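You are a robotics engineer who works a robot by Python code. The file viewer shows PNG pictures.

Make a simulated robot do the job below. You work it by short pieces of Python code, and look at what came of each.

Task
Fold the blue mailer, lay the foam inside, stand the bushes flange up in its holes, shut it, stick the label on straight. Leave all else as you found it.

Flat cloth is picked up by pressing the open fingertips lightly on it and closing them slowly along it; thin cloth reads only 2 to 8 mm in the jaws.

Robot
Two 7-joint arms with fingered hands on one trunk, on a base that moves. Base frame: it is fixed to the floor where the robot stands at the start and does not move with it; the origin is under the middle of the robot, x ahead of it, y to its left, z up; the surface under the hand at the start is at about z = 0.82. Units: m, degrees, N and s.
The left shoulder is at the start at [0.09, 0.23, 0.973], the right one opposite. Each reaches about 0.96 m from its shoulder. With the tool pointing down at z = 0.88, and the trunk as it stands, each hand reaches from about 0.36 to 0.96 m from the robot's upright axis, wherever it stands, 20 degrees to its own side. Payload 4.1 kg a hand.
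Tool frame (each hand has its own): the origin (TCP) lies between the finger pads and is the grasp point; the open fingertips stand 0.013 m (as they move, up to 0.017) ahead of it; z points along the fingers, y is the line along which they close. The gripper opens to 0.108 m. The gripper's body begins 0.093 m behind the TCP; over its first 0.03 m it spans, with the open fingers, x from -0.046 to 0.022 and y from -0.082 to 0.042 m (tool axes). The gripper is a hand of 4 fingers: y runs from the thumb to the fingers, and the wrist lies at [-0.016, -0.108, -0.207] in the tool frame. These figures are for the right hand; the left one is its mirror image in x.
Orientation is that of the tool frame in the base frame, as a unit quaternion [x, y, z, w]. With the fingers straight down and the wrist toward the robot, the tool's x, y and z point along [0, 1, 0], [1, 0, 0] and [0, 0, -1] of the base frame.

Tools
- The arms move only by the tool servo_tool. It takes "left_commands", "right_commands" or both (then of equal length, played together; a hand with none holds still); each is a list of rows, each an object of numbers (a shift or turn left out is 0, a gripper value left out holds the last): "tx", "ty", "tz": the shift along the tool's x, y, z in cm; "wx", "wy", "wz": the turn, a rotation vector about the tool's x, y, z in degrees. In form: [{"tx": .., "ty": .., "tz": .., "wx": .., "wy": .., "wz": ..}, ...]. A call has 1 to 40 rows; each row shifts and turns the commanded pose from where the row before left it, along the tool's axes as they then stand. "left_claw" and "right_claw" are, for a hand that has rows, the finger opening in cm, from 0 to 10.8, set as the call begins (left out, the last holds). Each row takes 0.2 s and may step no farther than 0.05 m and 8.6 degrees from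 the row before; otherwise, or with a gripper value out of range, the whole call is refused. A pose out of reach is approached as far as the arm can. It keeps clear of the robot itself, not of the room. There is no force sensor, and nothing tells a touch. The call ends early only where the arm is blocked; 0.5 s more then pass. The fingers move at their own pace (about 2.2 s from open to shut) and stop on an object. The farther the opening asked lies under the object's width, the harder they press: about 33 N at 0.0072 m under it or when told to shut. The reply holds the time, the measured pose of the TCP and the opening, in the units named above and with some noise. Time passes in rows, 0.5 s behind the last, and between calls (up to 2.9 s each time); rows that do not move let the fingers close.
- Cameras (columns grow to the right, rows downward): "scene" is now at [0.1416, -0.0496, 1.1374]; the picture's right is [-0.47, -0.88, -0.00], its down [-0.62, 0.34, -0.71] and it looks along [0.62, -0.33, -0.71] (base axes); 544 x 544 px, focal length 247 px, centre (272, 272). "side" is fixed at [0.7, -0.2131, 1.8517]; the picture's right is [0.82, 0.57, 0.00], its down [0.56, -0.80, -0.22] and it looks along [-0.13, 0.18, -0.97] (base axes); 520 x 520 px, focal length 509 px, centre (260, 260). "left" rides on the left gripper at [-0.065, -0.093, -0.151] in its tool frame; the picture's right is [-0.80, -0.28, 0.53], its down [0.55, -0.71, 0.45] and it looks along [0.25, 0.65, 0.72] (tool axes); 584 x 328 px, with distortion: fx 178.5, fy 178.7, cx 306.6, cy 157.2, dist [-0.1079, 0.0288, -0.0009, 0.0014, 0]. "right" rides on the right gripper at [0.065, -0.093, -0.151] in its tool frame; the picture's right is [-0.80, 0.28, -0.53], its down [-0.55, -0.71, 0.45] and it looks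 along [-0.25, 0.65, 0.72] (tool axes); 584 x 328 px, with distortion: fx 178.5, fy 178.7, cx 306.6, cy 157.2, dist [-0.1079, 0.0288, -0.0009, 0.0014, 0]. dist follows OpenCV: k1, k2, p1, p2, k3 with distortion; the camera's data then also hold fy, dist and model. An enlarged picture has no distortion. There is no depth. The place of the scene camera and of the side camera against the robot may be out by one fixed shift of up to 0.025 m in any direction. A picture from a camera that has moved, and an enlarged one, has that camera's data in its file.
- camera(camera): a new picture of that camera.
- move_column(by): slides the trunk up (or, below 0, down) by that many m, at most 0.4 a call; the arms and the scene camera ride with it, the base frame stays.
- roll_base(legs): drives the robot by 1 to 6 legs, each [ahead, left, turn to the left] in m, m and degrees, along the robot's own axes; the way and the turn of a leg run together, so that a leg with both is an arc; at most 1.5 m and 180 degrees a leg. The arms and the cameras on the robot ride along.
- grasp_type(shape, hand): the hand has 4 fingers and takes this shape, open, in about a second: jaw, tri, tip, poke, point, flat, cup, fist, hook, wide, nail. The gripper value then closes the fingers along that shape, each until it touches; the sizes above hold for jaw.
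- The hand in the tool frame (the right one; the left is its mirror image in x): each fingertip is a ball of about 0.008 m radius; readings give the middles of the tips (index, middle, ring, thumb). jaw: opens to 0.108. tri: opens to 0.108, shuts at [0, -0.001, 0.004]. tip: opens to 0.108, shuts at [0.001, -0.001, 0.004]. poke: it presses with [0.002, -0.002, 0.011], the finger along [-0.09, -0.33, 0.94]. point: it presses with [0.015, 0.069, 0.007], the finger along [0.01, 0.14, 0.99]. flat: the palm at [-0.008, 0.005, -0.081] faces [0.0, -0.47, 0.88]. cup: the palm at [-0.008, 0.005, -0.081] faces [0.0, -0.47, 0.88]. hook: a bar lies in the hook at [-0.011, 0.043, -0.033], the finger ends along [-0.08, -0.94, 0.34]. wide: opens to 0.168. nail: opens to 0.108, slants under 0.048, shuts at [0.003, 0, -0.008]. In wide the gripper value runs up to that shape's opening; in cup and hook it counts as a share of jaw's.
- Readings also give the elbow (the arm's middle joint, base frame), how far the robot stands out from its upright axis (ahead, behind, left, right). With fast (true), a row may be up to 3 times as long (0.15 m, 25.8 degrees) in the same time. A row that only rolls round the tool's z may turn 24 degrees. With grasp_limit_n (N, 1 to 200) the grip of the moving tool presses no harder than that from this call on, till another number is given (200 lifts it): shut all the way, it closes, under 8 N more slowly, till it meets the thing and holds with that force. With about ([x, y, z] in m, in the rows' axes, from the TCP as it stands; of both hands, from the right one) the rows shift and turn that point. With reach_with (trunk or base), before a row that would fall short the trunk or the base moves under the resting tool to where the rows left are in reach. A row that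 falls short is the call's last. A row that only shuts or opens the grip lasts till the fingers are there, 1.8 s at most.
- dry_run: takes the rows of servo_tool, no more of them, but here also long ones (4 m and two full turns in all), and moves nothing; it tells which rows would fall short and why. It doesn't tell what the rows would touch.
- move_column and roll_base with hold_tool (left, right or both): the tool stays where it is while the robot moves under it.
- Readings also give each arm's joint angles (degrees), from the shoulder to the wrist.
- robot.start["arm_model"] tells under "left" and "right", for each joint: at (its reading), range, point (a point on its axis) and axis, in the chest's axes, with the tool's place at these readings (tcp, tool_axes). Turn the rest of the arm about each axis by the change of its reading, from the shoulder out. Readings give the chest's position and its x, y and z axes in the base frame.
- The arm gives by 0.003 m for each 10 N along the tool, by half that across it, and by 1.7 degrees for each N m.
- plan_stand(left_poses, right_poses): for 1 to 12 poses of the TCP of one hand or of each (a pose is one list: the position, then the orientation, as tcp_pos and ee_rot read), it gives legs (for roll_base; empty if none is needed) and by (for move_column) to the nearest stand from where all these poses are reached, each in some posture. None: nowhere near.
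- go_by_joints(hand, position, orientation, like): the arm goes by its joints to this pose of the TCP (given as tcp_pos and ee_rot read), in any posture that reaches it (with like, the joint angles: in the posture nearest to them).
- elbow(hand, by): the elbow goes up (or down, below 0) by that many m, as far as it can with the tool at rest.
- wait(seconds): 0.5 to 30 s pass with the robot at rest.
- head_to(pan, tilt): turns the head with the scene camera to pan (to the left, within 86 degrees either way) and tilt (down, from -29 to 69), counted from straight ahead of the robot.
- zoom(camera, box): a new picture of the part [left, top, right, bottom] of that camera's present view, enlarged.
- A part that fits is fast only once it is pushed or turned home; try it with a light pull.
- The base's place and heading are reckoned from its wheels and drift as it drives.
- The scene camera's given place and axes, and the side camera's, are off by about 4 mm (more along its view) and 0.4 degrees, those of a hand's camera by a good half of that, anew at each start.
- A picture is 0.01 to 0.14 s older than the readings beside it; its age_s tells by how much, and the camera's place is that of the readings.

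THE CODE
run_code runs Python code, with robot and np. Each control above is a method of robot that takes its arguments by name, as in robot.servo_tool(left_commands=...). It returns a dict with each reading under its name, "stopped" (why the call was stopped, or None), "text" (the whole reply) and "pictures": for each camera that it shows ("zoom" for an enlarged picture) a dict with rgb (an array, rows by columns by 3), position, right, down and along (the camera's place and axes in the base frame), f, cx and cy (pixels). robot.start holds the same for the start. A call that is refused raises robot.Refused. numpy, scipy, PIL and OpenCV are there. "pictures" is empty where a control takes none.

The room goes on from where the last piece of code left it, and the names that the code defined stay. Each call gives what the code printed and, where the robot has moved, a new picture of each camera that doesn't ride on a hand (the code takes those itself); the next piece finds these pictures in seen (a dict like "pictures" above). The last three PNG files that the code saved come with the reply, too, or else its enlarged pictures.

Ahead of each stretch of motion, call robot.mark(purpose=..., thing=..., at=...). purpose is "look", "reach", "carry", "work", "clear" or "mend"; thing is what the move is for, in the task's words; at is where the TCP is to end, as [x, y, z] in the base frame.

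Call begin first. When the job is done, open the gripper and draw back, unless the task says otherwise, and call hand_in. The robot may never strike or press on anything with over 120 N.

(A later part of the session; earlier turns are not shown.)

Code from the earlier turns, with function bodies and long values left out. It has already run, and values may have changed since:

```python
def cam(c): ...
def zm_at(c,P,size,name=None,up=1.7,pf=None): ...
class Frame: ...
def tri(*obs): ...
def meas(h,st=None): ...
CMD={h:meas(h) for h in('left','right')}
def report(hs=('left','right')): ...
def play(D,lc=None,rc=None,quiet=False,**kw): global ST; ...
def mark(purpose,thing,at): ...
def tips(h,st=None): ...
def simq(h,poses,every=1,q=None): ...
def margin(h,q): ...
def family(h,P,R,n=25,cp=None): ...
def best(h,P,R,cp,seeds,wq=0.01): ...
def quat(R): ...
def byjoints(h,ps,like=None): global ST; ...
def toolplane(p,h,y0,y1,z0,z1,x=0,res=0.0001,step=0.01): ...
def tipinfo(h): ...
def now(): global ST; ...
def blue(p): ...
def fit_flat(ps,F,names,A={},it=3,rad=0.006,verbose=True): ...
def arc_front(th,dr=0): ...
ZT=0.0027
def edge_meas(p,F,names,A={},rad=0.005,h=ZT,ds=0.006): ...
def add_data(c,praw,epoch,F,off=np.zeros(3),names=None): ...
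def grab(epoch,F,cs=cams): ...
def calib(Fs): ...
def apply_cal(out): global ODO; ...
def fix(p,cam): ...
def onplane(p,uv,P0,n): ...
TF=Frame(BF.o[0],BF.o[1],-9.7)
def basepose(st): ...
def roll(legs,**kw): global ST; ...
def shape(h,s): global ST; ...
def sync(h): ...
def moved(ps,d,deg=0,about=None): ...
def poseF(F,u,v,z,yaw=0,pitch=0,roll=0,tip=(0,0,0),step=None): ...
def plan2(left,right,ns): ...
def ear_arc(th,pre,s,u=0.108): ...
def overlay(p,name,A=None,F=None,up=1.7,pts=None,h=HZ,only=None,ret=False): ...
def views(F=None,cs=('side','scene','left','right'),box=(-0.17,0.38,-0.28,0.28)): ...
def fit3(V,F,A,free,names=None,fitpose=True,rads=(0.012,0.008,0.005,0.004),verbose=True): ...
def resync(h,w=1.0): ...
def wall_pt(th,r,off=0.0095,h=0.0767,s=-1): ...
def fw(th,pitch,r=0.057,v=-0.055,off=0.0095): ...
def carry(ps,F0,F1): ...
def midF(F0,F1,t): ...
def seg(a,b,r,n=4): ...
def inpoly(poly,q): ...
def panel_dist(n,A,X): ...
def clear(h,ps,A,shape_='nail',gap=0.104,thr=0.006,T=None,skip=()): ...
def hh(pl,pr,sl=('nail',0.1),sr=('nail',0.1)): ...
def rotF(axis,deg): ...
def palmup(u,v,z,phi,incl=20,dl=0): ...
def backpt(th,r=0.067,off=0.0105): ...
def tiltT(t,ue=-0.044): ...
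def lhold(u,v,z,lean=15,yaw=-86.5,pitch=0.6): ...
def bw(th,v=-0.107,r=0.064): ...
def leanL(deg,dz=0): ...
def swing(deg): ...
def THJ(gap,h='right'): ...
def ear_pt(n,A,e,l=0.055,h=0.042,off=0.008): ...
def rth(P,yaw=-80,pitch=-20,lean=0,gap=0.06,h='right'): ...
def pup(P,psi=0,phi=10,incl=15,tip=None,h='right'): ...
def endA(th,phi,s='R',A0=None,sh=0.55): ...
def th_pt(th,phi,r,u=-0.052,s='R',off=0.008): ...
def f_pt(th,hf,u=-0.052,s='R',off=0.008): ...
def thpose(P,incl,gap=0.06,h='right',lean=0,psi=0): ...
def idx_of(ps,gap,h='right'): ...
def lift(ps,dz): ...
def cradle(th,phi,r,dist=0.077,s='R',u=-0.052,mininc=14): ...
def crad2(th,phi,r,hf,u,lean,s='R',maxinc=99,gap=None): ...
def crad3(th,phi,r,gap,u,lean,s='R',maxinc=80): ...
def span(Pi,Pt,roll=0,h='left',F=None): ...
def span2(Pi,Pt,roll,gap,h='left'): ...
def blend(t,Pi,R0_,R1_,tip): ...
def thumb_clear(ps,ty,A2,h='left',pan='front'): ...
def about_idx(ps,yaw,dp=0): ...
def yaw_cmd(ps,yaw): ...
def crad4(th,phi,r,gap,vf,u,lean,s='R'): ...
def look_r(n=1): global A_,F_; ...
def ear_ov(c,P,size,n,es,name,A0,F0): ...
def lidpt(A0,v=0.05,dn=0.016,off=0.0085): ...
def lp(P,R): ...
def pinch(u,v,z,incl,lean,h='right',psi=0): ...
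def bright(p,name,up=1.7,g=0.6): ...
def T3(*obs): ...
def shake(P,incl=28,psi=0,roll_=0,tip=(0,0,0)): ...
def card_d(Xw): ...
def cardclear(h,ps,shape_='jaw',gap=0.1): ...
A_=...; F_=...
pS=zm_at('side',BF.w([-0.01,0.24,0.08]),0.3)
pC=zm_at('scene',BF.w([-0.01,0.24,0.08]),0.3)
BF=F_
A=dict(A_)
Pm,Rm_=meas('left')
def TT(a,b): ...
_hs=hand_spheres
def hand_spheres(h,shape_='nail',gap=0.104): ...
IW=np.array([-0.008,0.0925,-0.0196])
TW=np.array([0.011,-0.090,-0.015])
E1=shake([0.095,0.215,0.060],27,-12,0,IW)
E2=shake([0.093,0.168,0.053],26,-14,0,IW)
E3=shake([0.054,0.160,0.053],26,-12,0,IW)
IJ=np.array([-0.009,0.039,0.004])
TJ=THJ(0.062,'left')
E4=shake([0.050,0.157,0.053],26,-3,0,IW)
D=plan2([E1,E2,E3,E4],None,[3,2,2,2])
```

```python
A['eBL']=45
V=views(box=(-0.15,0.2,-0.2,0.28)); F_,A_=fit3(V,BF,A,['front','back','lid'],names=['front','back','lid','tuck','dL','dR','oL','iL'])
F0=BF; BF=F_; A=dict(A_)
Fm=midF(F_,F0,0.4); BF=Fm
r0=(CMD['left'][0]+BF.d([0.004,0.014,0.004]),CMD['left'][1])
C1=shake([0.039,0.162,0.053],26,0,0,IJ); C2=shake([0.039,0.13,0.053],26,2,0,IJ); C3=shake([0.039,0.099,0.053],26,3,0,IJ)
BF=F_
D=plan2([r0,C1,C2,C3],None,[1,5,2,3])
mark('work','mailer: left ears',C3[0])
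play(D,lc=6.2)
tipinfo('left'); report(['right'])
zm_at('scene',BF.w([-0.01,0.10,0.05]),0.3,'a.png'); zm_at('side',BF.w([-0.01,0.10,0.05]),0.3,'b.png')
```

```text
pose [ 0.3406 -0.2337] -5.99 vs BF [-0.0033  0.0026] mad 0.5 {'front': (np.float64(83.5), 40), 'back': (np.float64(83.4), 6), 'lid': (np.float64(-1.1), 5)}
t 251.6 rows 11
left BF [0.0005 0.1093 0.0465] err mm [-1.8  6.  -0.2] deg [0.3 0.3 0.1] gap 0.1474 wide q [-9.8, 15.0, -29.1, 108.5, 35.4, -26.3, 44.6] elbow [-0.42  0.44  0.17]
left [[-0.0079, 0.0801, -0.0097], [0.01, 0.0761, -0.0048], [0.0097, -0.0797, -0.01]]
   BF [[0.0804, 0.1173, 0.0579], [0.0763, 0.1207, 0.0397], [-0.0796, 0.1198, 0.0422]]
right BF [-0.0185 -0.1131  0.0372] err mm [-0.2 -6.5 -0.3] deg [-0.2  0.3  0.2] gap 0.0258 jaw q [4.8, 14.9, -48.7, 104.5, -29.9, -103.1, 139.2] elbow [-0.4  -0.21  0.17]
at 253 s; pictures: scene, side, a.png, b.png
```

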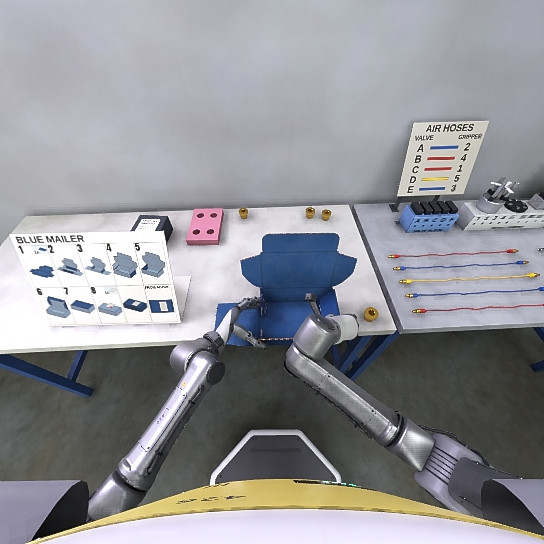

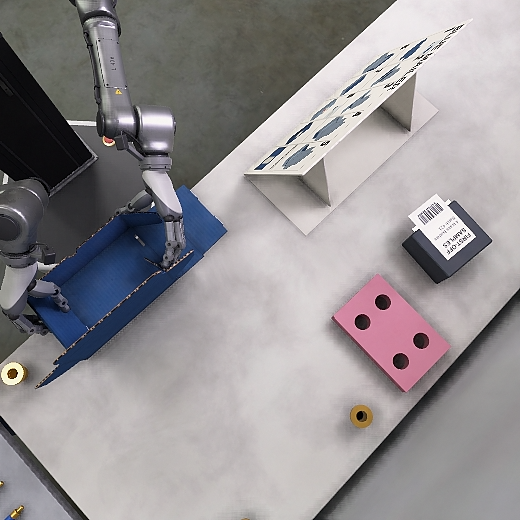

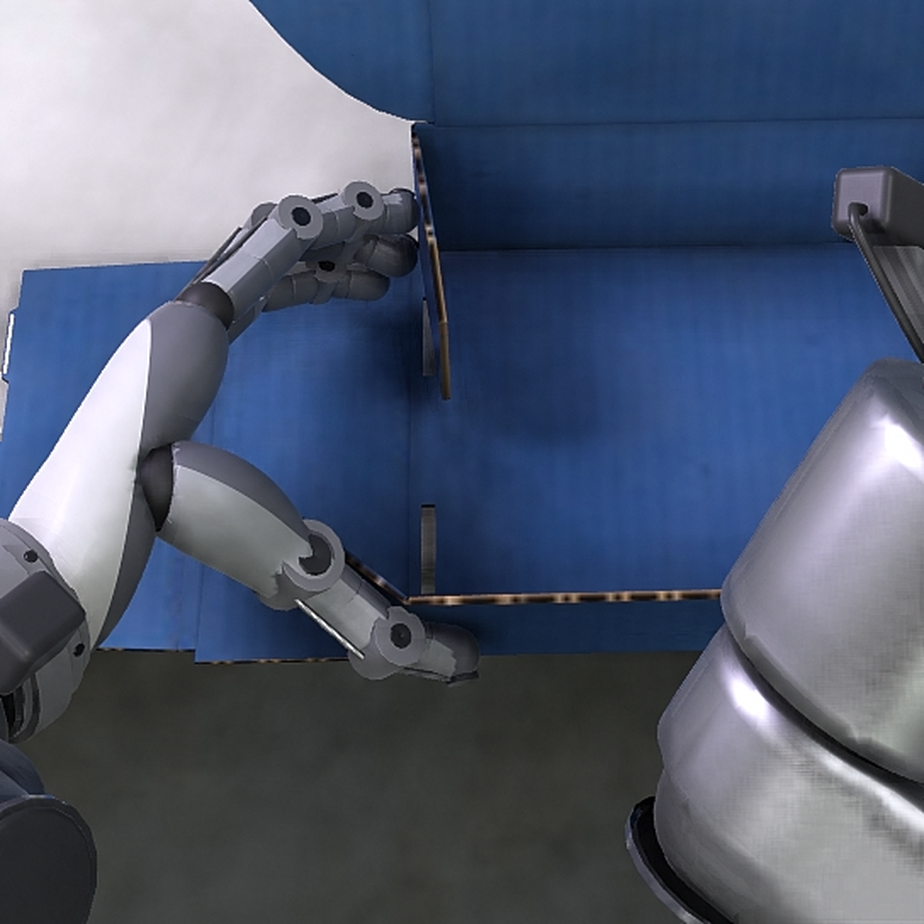

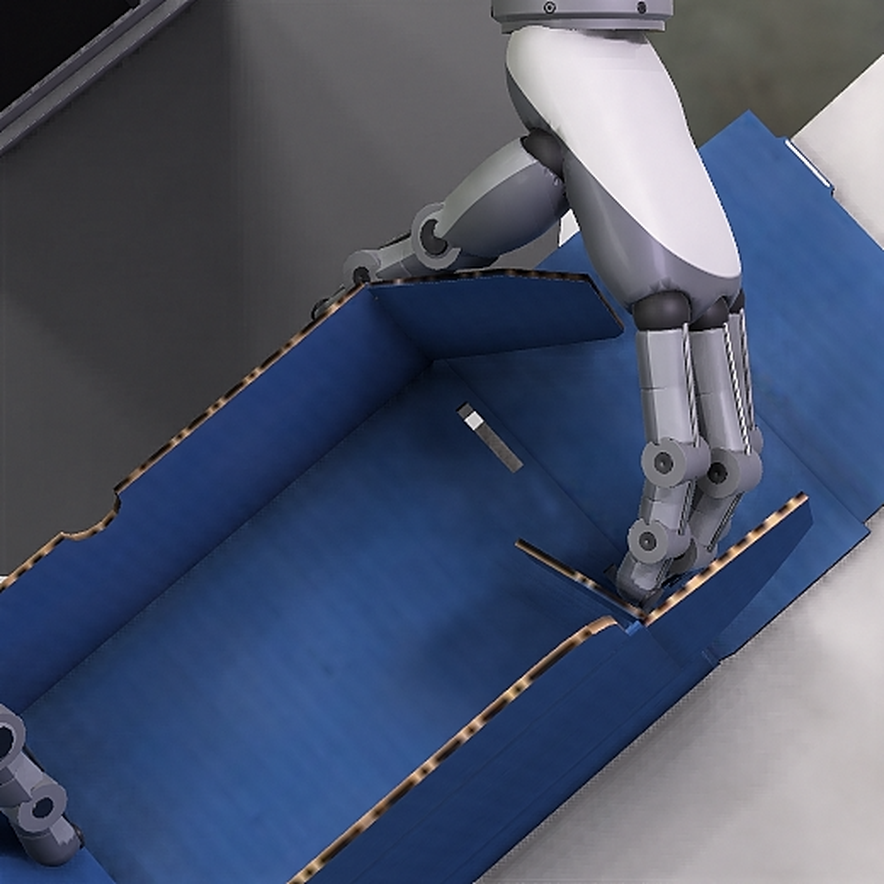

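```python
F0=Frame(*BF.w([0.012,-0.012,0])[:2],-12)
A.update(eBL=97,eFL=42,front=88,back=84)
V=views(F0,box=(-0.15,0.2,-0.2,0.28)); F_,A_=fit3(V,F0,A,['front','back','lid','eFL','eBL'],names=['front','back','lid','tuck','dL','dR','oL','iL','eFL','eBL'],rads=(0.016,0.012,0.008,0.005,0.004))
BF=F_; A=dict(A_); tipinfo('left'); tipinfo('right'); report()
overlay(zm_at('scene',BF.w([0.02,0.03,0.08]),0.5),'a.png',A_,F_,h=ZT); bright(zm_at('right',BF.w([0.03,-0.11,0.03]),0.13),'b.png'); bright(zm_at('left',BF.w([0.0,-0.11,0.03]),0.2),'c.png')
```

```text
pose [ 0.3521 -0.2401] -11.96 vs BF [ 0.0122 -0.0051] mad 0.35 {'front': (np.float64(83.5), 34), 'back': (np.float64(84.0), 11), 'lid': (np.float64(-1.8), 6), 'eFL': (np.float64(-328.9), 15), 'eBL': (np.float64(100.7), 7)}
left [[-0.0079, 0.0801, -0.0097], [0.01, 0.0761, -0.0048], [0.0097, -0.0797, -0.01]]
   BF [[0.0551, 0.1289, 0.0579], [0.0506, 0.1318, 0.0397], [-0.1043, 0.1148, 0.0422]]
right [[0.0096, 0.0223, 0.0038], [-0.0095, 0.0227, 0.0035], [-0.0008, -0.0228, 0.002]]
   BF [[-0.0071, -0.132, 0.0374], [-0.024, -0.1334, 0.0286], [-0.021, -0.0878, 0.0361]]
left BF [-0.0235  0.1127  0.0465] err mm [-2.4  5.7 -0.2] deg [0.3 0.3 0.1] gap 0.1474 wide q [-9.8, 15.0, -29.1, 108.5, 35.4, -26.3, 44.6] elbow [-0.48  0.4   0.17]
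right BF [-0.0192 -0.1106  0.0372] err mm [ 0.5 -6.5 -0.3] deg [-0.2  0.3  0.2] gap 0.0258 jaw q [4.8, 14.9, -48.7, 104.5, -29.9, -103.1, 139.2] elbow [-0.39 -0.24  0.17]
at 253 s; pictures: a.png, b.png, c.png
```

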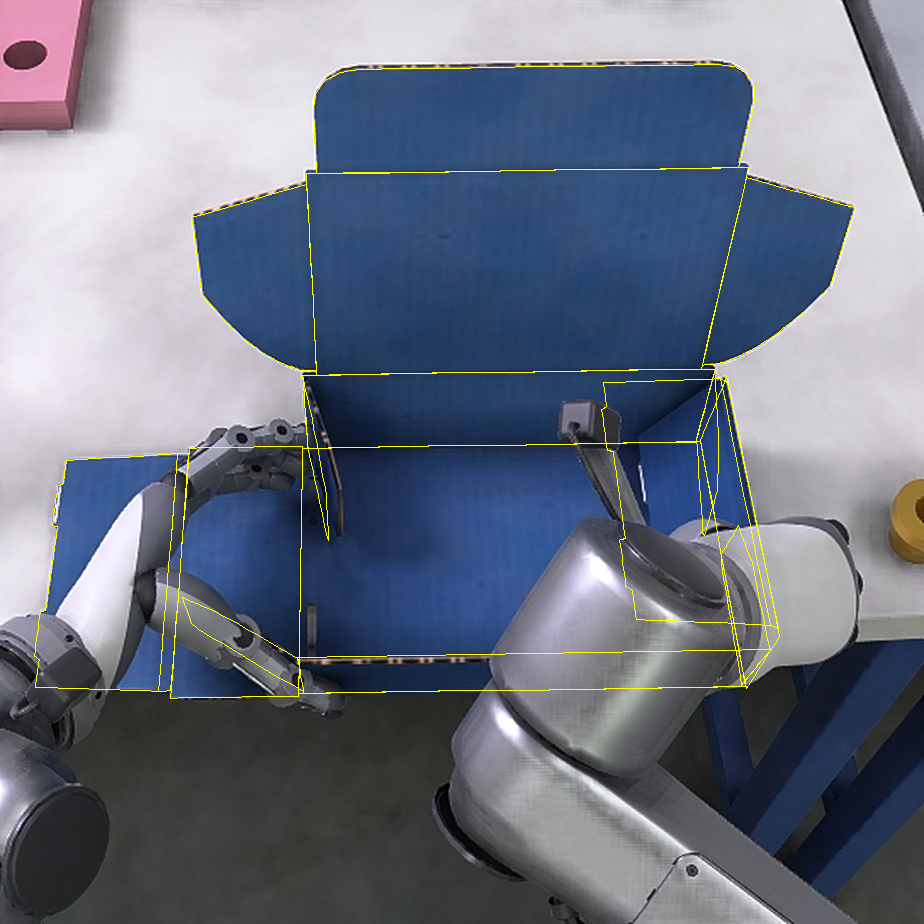

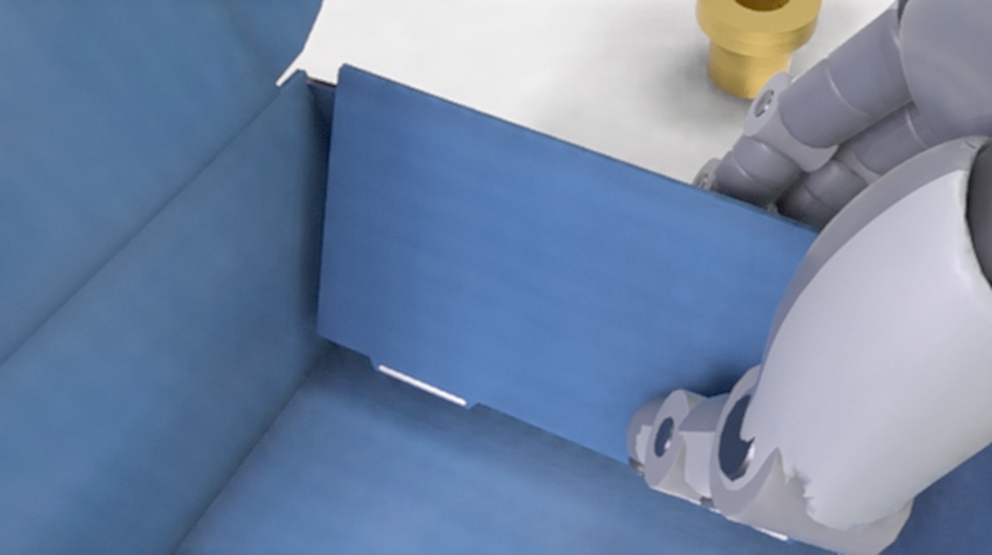

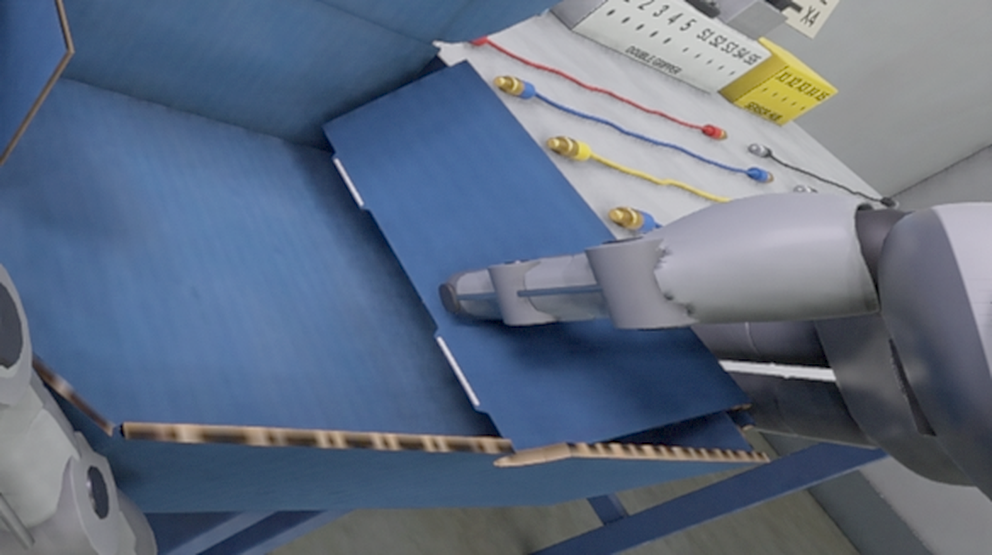

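```python
A['eFL']=40
Fm=Frame(*BF.w([-0.001,0.005,0])[:2],BF.deg+0.8); F0=BF; BF=Fm
G0=shake([0.066,0.146,0.056],26,3,0,IW); G1=shake([0.095,0.143,0.052],26,0,0,IW); BF=F0
for ps in(G0,G1): print(BF.l(ps[0]+ps[1]@TW).round(3),clear('left',ps,{**A,'eBL':60,'eFL':50},'wide',0.168,0.006))
mark('mend','mailer: front and back walls',G1[0])
play(plan2([G0,G1],None,[2,2]),lc=16.8)
V=views(box=(-0.15,0.2,-0.2,0.28)); F_,A_=fit3(V,BF,{**A,'eBL':55},['front','back','lid','eBL'],names=['front','back','lid','tuck','dL','dR','oL','iL','eBL'])
BF=F_; A=dict(A_); tipinfo('left'); tipinfo('right'); report()
overlay(zm_at('scene',BF.w([0.0,0.13,0.05]),0.28),'a.png',A_,F_,h=ZT); zm_at('side',BF.w([0.0,0.13,0.05]),0.28,'b.png'); bright(zm_at('left',BF.w([0.0,-0.11,0.03]),0.2),'c.png')
```

```text
[-0.119  0.144  0.037] []
[-0.091  0.151  0.033] []
t 253.9 rows 4
left BF [-0.002   0.134   0.0372] err mm [-1.7  0.1  1. ] deg [ 0.  -0.  -0.1] gap 0.1669 wide q [-0.5, 27.3, -35.4, 103.9, 52.7, -20.6, 40.4] elbow [-0.41  0.47  0.19]
pose [ 0.348  -0.2352] -9.49 vs BF [-0.0051  0.0039] mad 0.36 {'front': (np.float64(83.8), 43), 'back': (np.float64(83.5), 11), 'lid': (np.float64(-1.3), 6), 'eBL': (np.float64(52.7), 8)}
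left [[-0.0079, 0.0917, -0.0199], [0.0105, 0.091, -0.0189], [0.0097, -0.0898, -0.0168]]
   BF [[0.1009, 0.1415, 0.0529], [0.1003, 0.1487, 0.0359], [-0.0804, 0.1518, 0.036]]
right [[0.0095, 0.0199, 0.0042], [-0.0107, 0.0204, 0.0033], [-0.0007, -0.0238, 0.0015]]
   BF [[-0.0079, -0.1269, 0.0375], [-0.0261, -0.1277, 0.0286], [-0.0201, -0.0836, 0.0373]]
left BF [0.0088 0.1298 0.0372] err mm [-1.7  0.1  1. ] deg [ 0.  -0.  -0.1] gap 0.1669 wide q [-0.5, 27.3, -35.4, 103.9, 52.7, -20.6, 40.4] elbow [-0.39  0.49  0.19]
right BF [-0.0191 -0.1074  0.0377] err mm [ 0.2 -0.2  0.2] deg [0.3 0.3 0.3] gap 0.0255 jaw q [4.8, 14.6, -48.9, 104.6, -29.8, -103.0, 139.3] elbow [-0.39 -0.23  0.17]
at 254 s; pictures: scene, side, a.png, b.png, c.png
```

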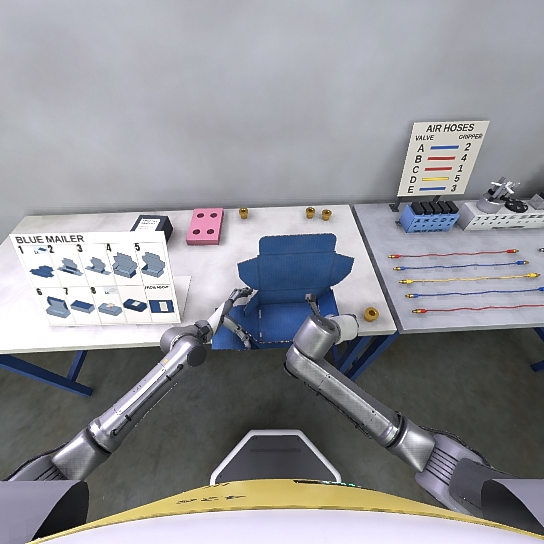

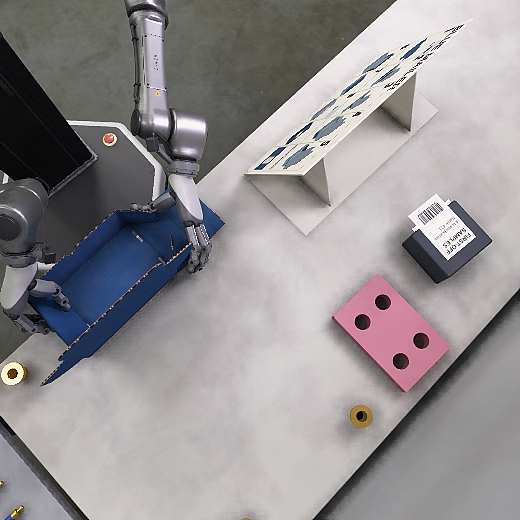

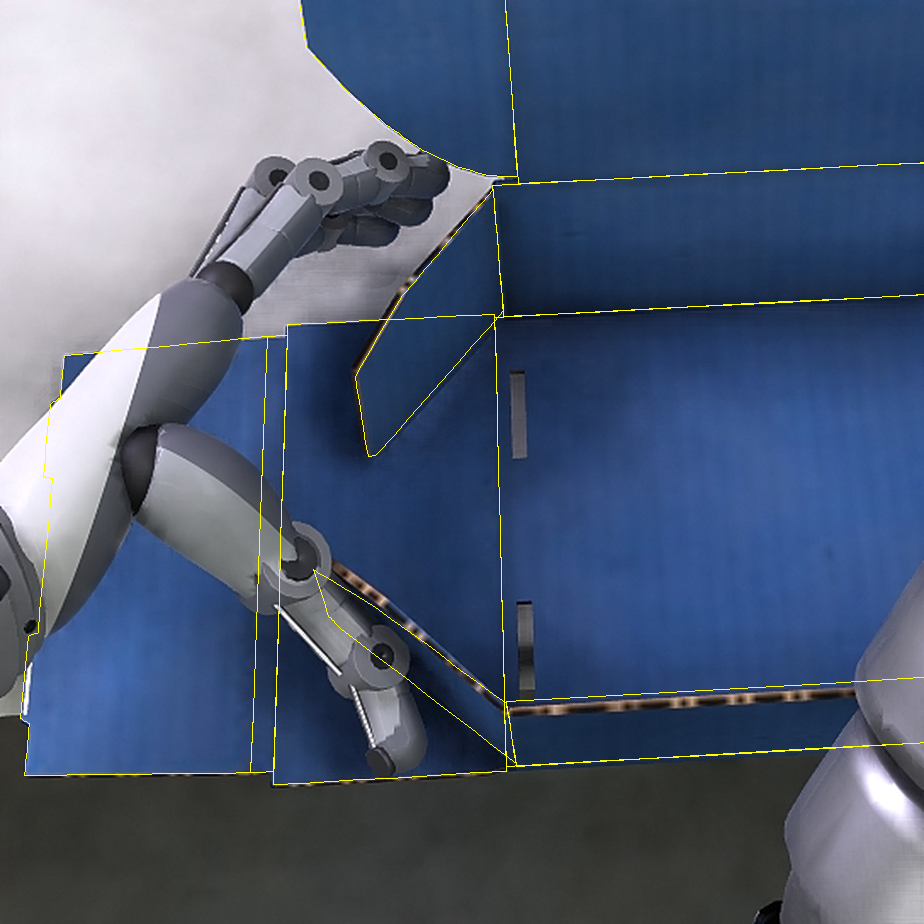

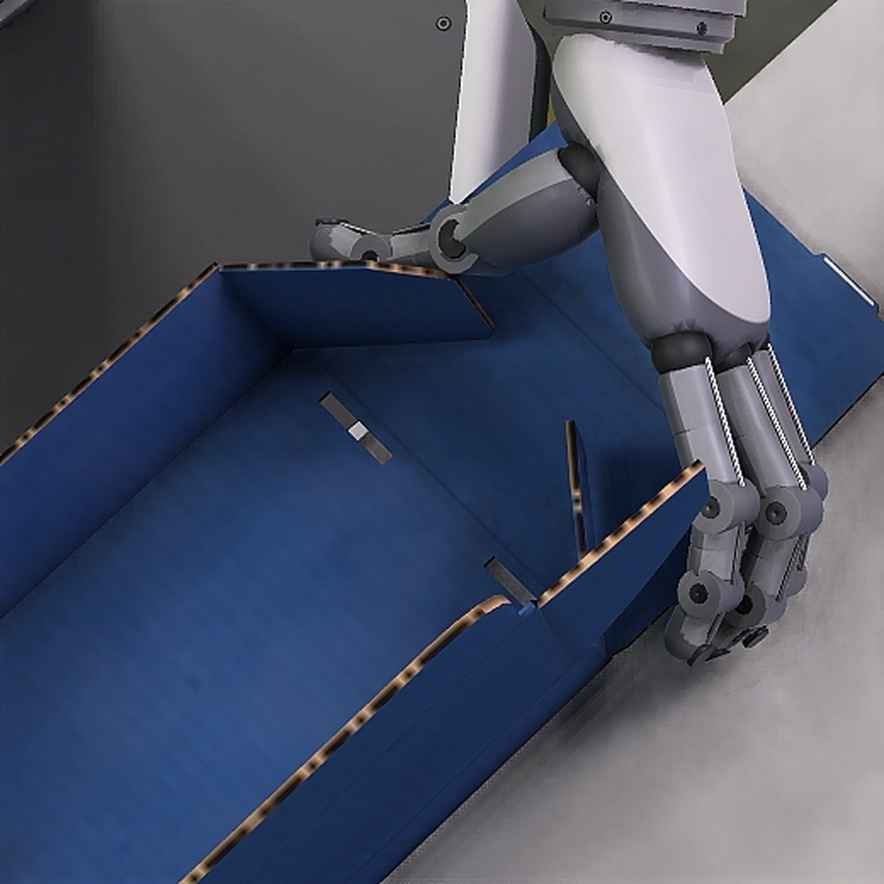

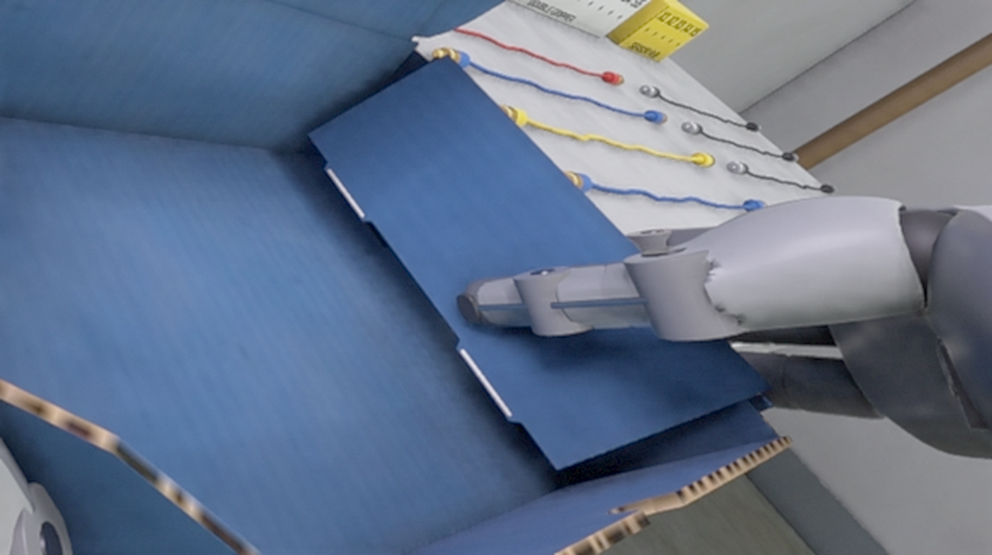

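```python
import inspect
report(); tipinfo('left'); tipinfo('right')
zm_at('side',BF.w([0.05,0.03,0.04]),0.62,'a.png'); zm_at('scene',BF.w([0.03,0.0,0.04]),0.5,'b.png'); bright(cam('left'),'c.png',1.8,1.0)
```

```text
left BF [0.0088 0.1298 0.0372] err mm [-1.7  0.1  1. ] deg [ 0.  -0.  -0.1] gap 0.1669 wide q [-0.5, 27.3, -35.4, 103.9, 52.7, -20.6, 40.4] elbow [-0.39  0.49  0.19]
right BF [-0.0191 -0.1074  0.0377] err mm [ 0.2 -0.2  0.2] deg [0.3 0.3 0.3] gap 0.0255 jaw q [4.8, 14.6, -48.9, 104.6, -29.8, -103.0, 139.3] elbow [-0.39 -0.23  0.17]
left [[-0.0079, 0.0917, -0.0199], [0.0105, 0.091, -0.0189], [0.0097, -0.0898, -0.0168]]
   BF [[0.1009, 0.1415, 0.0529], [0.1003, 0.1487, 0.0359], [-0.0804, 0.1518, 0.036]]
right [[0.0095, 0.0199, 0.0042], [-0.0107, 0.0204, 0.0033], [-0.0007, -0.0238, 0.0015]]
   BF [[-0.0079, -0.1269, 0.0375], [-0.0261, -0.1277, 0.0286], [-0.0201, -0.0836, 0.0373]]
at 254 s; pictures: a.png, b.png, c.png
```

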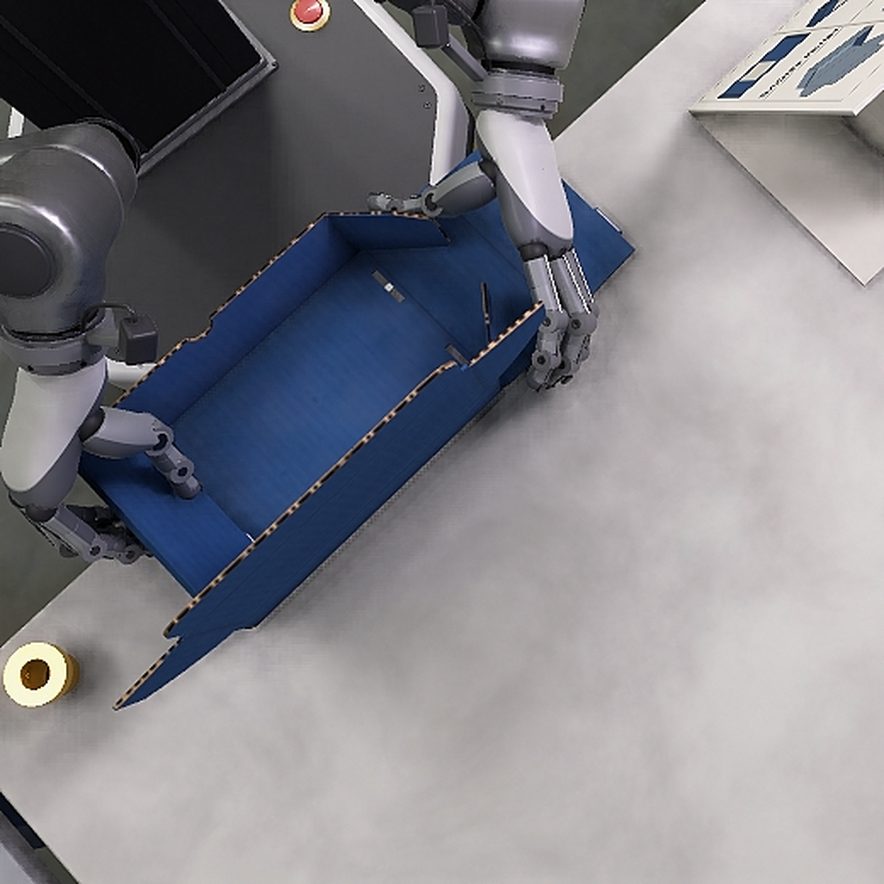

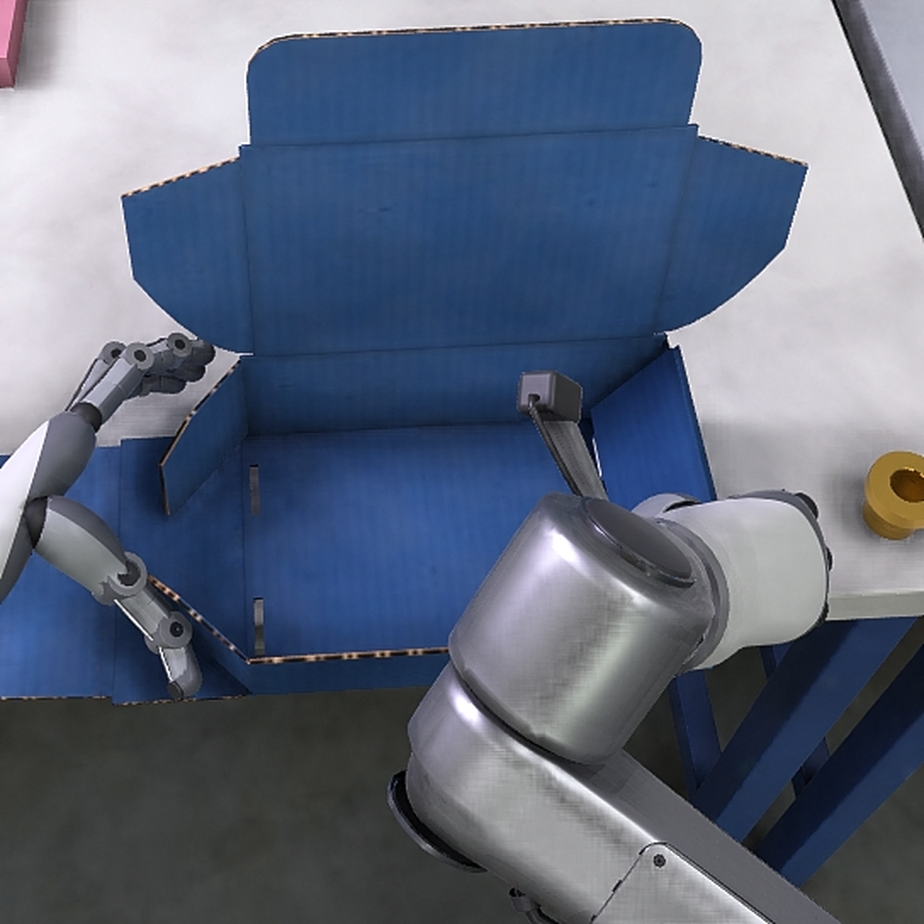

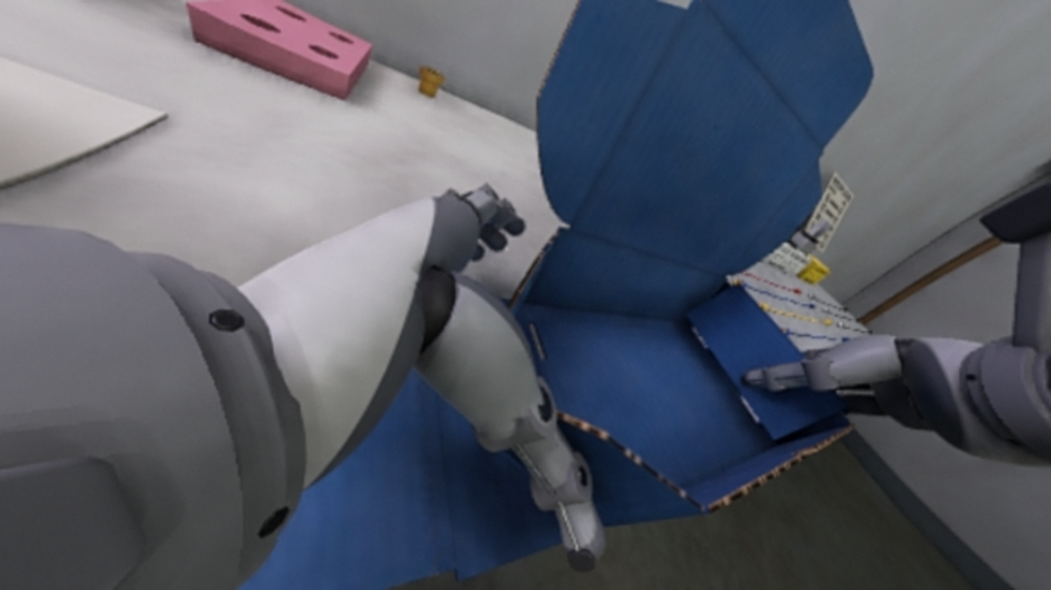

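```python
bright(cam('right'),'a.png',1.8,1.0)
p=zm_at('left',BF.w([0.0,-0.10,0.04]),0.16,'b.png')
p=zm_at('side',BF.w([0.0,-0.11,0.05]),0.2,'c.png')
```

```text
at 254 s; pictures: a.png, b.png, c.png
```

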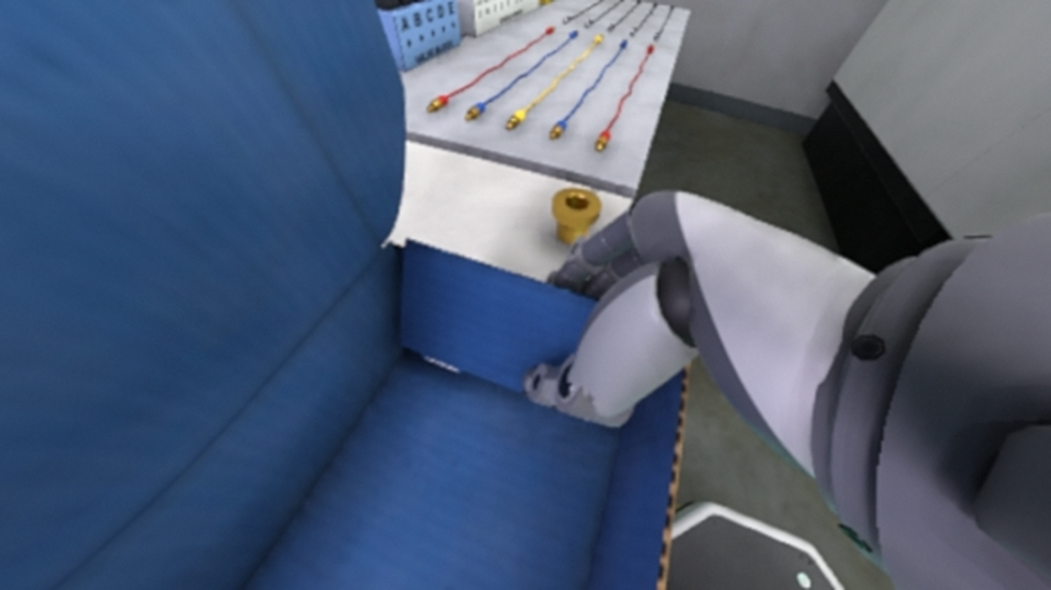

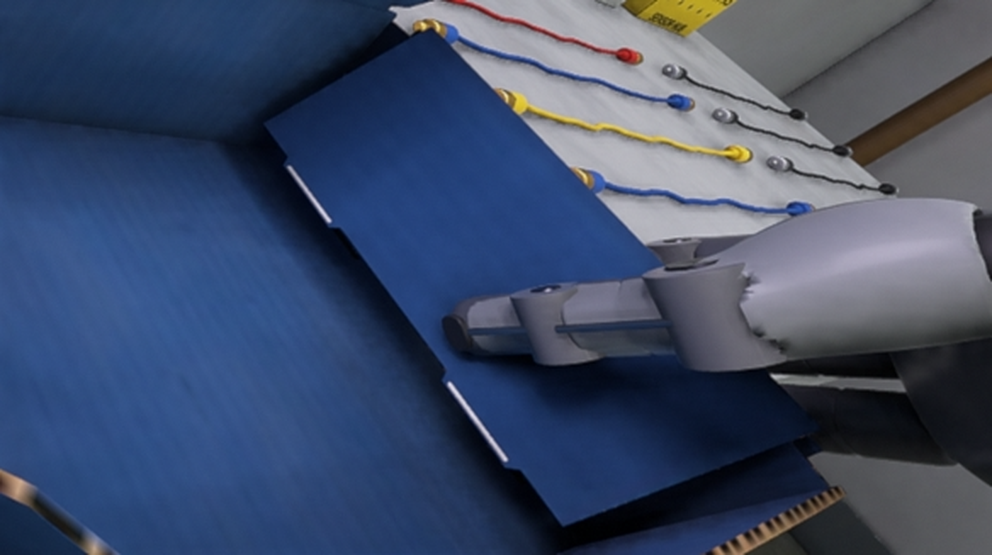

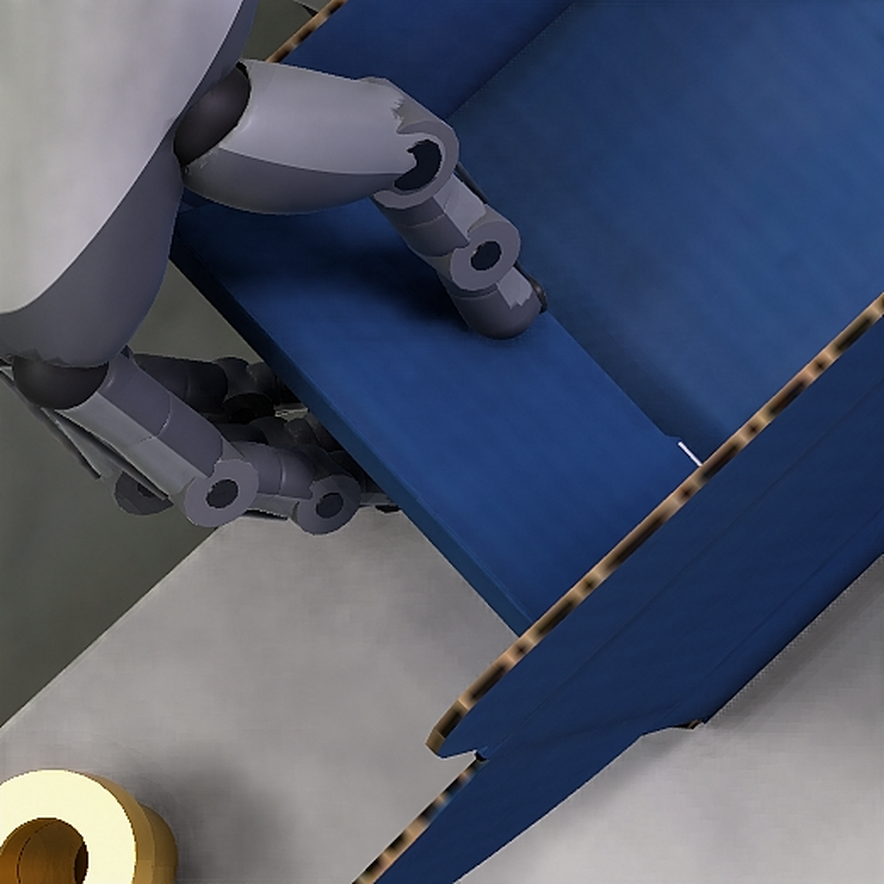

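```python
A['eFL']=42
for psi in (-4,-2,0,2,4,6):
  for iu,iv in((0.093,0.113),(0.093,0.117)):
    ps=shake([iu,iv,0.051],26,psi,0,IW)
    print(psi,iv,'thumb',BF.l(ps[0]+ps[1]@np.array(TW)).round(4),clear('left',ps,{**A,'eFL':60,'eBL':60},'wide',thr=0.002))
P,R=CMD['left']; print(BF.l(P+R@IW),BF.l(P+R@TW))
```

```text
-4 0.113 thumb [-0.0888  0.1299  0.0319] [('index', 'back', -1), ('index', 'eBL', 0), ('middle', 'back', 1), ('middle', 'eBL', 2), ('thumb', 'eFL', -2)]
-4 0.117 thumb [-0.0888  0.1339  0.0319] [('index', 'back', 0), ('index', 'eBL', 1), ('thumb', 'eFL', 1)]
-2 0.113 thumb [-0.0892  0.1236  0.0319] [('index', 'back', -1), ('index', 'eBL', -1), ('middle', 'back', 0), ('middle', 'eBL', 1), ('thumb', 'front', 0), ('thumb', 'eFL', -7)]
-2 0.117 thumb [-0.0892  0.1276  0.0319] [('index', 'back', 0), ('index', 'eBL', 1), ('thumb', 'eFL', -3)]
0 0.113 thumb [-0.0895  0.1172  0.0319] [('index', 'back', -2), ('index', 'eBL', -1), ('middle', 'back', 0), ('middle', 'eBL', 1), ('thumb', 'front', -6), ('thumb', 'eFL', -11)]
0 0.117 thumb [-0.0895  0.1212  0.0319] [('index', 'back', 0), ('index', 'eBL', 0), ('middle', 'eBL', 2), ('thumb', 'front', -2), ('thumb', 'eFL', -8)]
2 0.113 thumb [-0.0895  0.1108  0.0319] [('index', 'back', -2), ('index', 'eBL', -1), ('middle', 'back', 0), ('middle', 'eBL', 1), ('thumb', 'front', -9), ('thumb', 'eFL', -11)]
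2 0.117 thumb [-0.0895  0.1148  0.0319] [('index', 'back', 0), ('index', 'eBL', 0), ('middle', 'back', 2), ('middle', 'eBL', 2), ('thumb', 'front', -9), ('thumb', 'eFL', -11)]
4 0.113 thumb [-0.0893  0.1045  0.0319] [('index', 'back', -2), ('index', 'eBL', -2), ('middle', 'back', 0), ('middle', 'eBL', 1), ('thumb', 'front', -9), ('thumb', 'eFL', -14)]
4 0.117 thumb [-0.0893  0.1085  0.0319] [('index', 'back', 0), ('index', 'eBL', 0), ('middle', 'back', 2), ('middle', 'eBL', 1), ('thumb', 'front', -9), ('thumb', 'eFL', -11)]
6 0.113 thumb [-0.0889  0.0981  0.0319] [('index', 'back', -3), ('index', 'eBL', -2), ('middle', 'back', -1), ('middle', 'eBL', 0), ('thumb', 'front', -9), ('thumb', 'eFL', -15)]
6 0.117 thumb [-0.0889  0.1021  0.0319] [('index', 'back', 0), ('index', 'eBL', -1), ('middle', 'back', 1), ('middle', 'eBL', 1), ('thumb', 'front', -9), ('thumb', 'eFL', -14)]
[0.1033 0.1411 0.052 ] [-0.079   0.1506  0.0329]
at 254 s; pictures: none, as the robot has not moved
```

```python
for r_ in (-4,4):
    ps=shake([0.093,0.114,0.051],26,-1.5,r_,IW); print(r_,BF.l(ps[0]+ps[1]@np.array(TW)).round(4))
r_=[r for r in(-4,4) if BF.l(shake([0.093,0.114,0.051],26,-1.5,r,IW)[0]+shake([0.093,0.114,0.051],26,-1.5,r,IW)[1]@np.array(TW))[2]>0.04][0]
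p1=shake([0.0965,0.124,0.0515],26,-1.5,r_*0.7,IW); p2=shake([0.093,0.114,0.051],26,-1.5,r_,IW)
print(clear('left',p1,{**A,'eFL':70,'eBL':60},'wide',thr=0.002),clear('left',p2,{**A,'eFL':85,'eBL':60},'wide',thr=0.002))
mark('reach','mailer front and back walls',p2[0])
play(plan2([p1,p2],None,[3,3])); tipinfo('left')
zm_at('side',BF.w([0.0,0.1,0.05]),0.28,'a.png'); zm_at('scene',BF.w([0.0,0.1,0.04]),0.28,'b.png')
```

```text
-4 [-0.0904  0.1174  0.0434]
4 [-0.0874  0.1285  0.0205]
[('thumb', 'eFL', 1)] [('index', 'back', -1), ('index', 'eBL', -1), ('middle', 'back', 0), ('middle', 'eBL', 0), ('thumb', 'front', -6), ('thumb', 'eFL', -7)]
t 255.6 rows 6
left BF [-0.0006  0.1007  0.0418] err mm [-0.3  1.2  0.8] deg [ 0.6 -0.1  0.4] gap 0.1678 wide q [-2.9, 20.7, -32.9, 105.5, 44.0, -27.4, 45.7] elbow [-0.41  0.45  0.18]
left [[-0.0079, 0.0917, -0.0199], [0.0105, 0.091, -0.0189], [0.0113, -0.0916, -0.0173]]
   BF [[0.0921, 0.1144, 0.0519], [0.0904, 0.1215, 0.035], [-0.092, 0.122, 0.0448]]
at 256 s; pictures: scene, side, a.png, b.png
```

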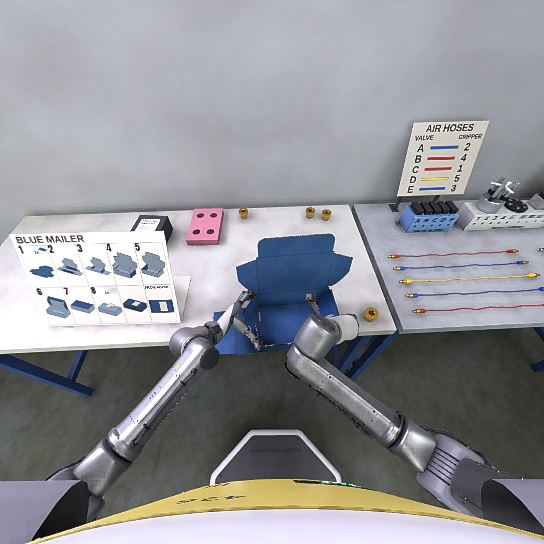

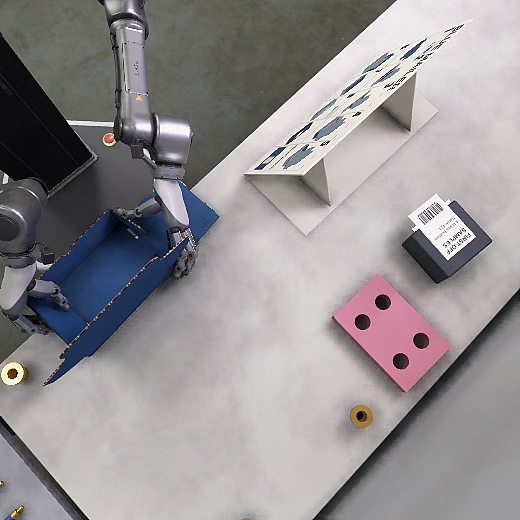

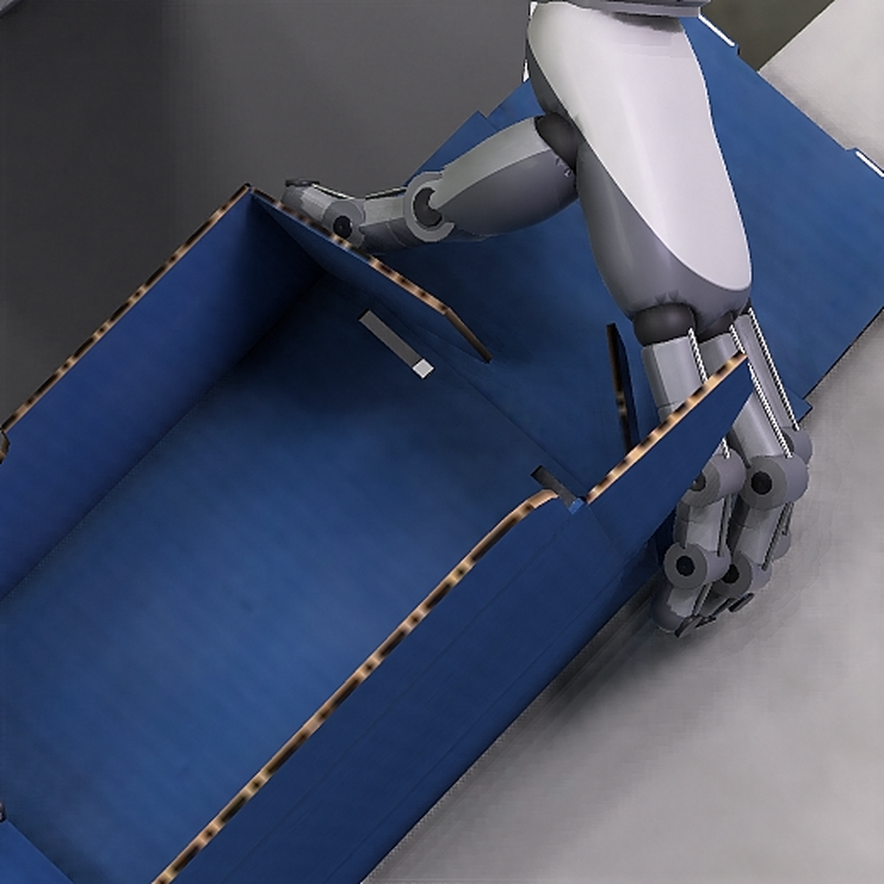

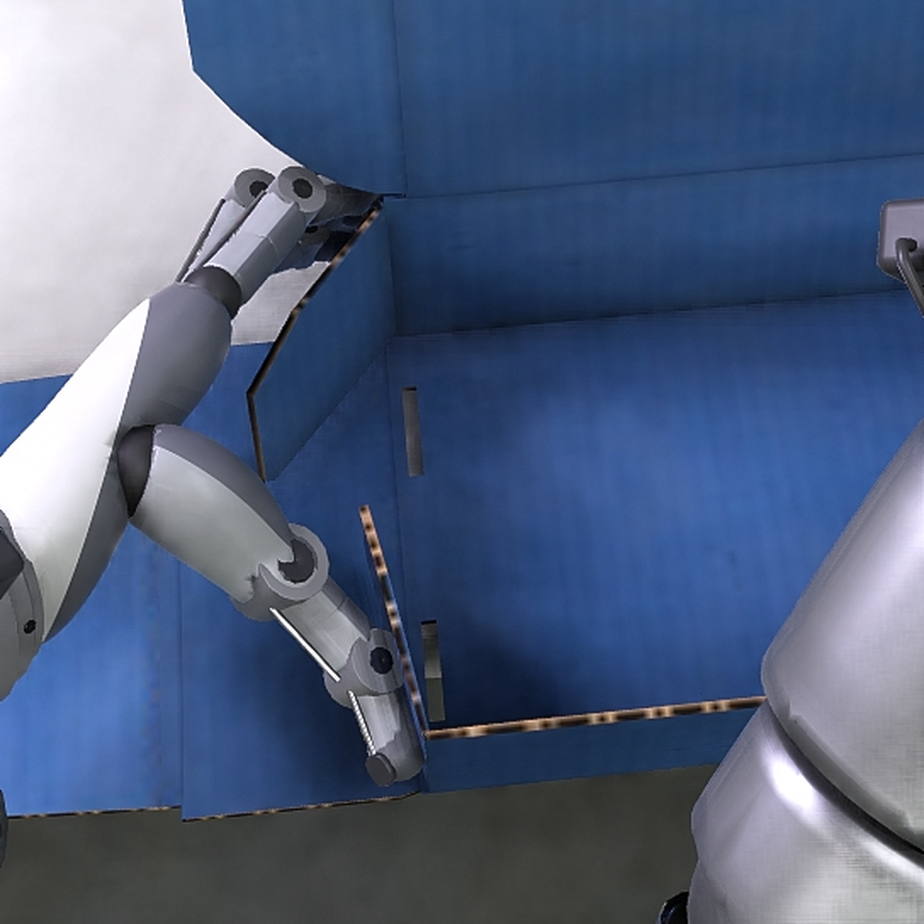

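```python
mark('work','mailer front and back walls',CMD['left'][0])
play({'left':[CMD['left']]*3,'right':[CMD['right']]*3},lc=15.0,rc=3.1,grasp_limit_n=15); tipinfo('left'); tipinfo('right')
look_r(); zm_at('scene',BF.w([0.0,0.1,0.04]),0.28,'b.png')
```

```text
t 257.3 rows 3
left BF [-0.0002  0.1008  0.0414] err mm [0.1 1.4 0.4] deg [ 0.5 -0.   0.3] gap 0.1578 wide q [-2.9, 20.5, -32.8, 105.4, 43.7, -27.5, 45.8] elbow [-0.41  0.45  0.17]
right BF [-0.0207 -0.1086  0.0367] err mm [-1.4 -1.3 -0.8] deg [ 0.3  0.3 -0.1] gap 0.0338 jaw q [4.8, 14.8, -49.0, 104.6, -29.9, -102.9, 139.1] elbow [-0.39 -0.23  0.17]
left [[-0.0083, 0.0832, -0.0108], [0.0102, 0.0821, -0.0094], [0.0094, -0.0905, -0.016]]
   BF [[0.0836, 0.1064, 0.0485], [0.0815, 0.1132, 0.0313], [-0.0905, 0.1199, 0.0455]]
right [[0.0089, 0.0228, 0.0038], [-0.0091, 0.0229, 0.0039], [-0.0007, -0.0238, 0.0015]]
   BF [[-0.0099, -0.1309, 0.0364], [-0.0257, -0.1314, 0.0278], [-0.0218, -0.0848, 0.0362]]
pose [ 0.3532 -0.2387] -7.06 vs BF [ 0.0058 -0.0026] mad 0.42 {'front': (np.float64(74.5), 30), 'back': (np.float64(94.0), 13), 'lid': (np.float64(-9.6), 5)}
at 258 s; pictures: scene, side, a.png, c.png, b.png
```

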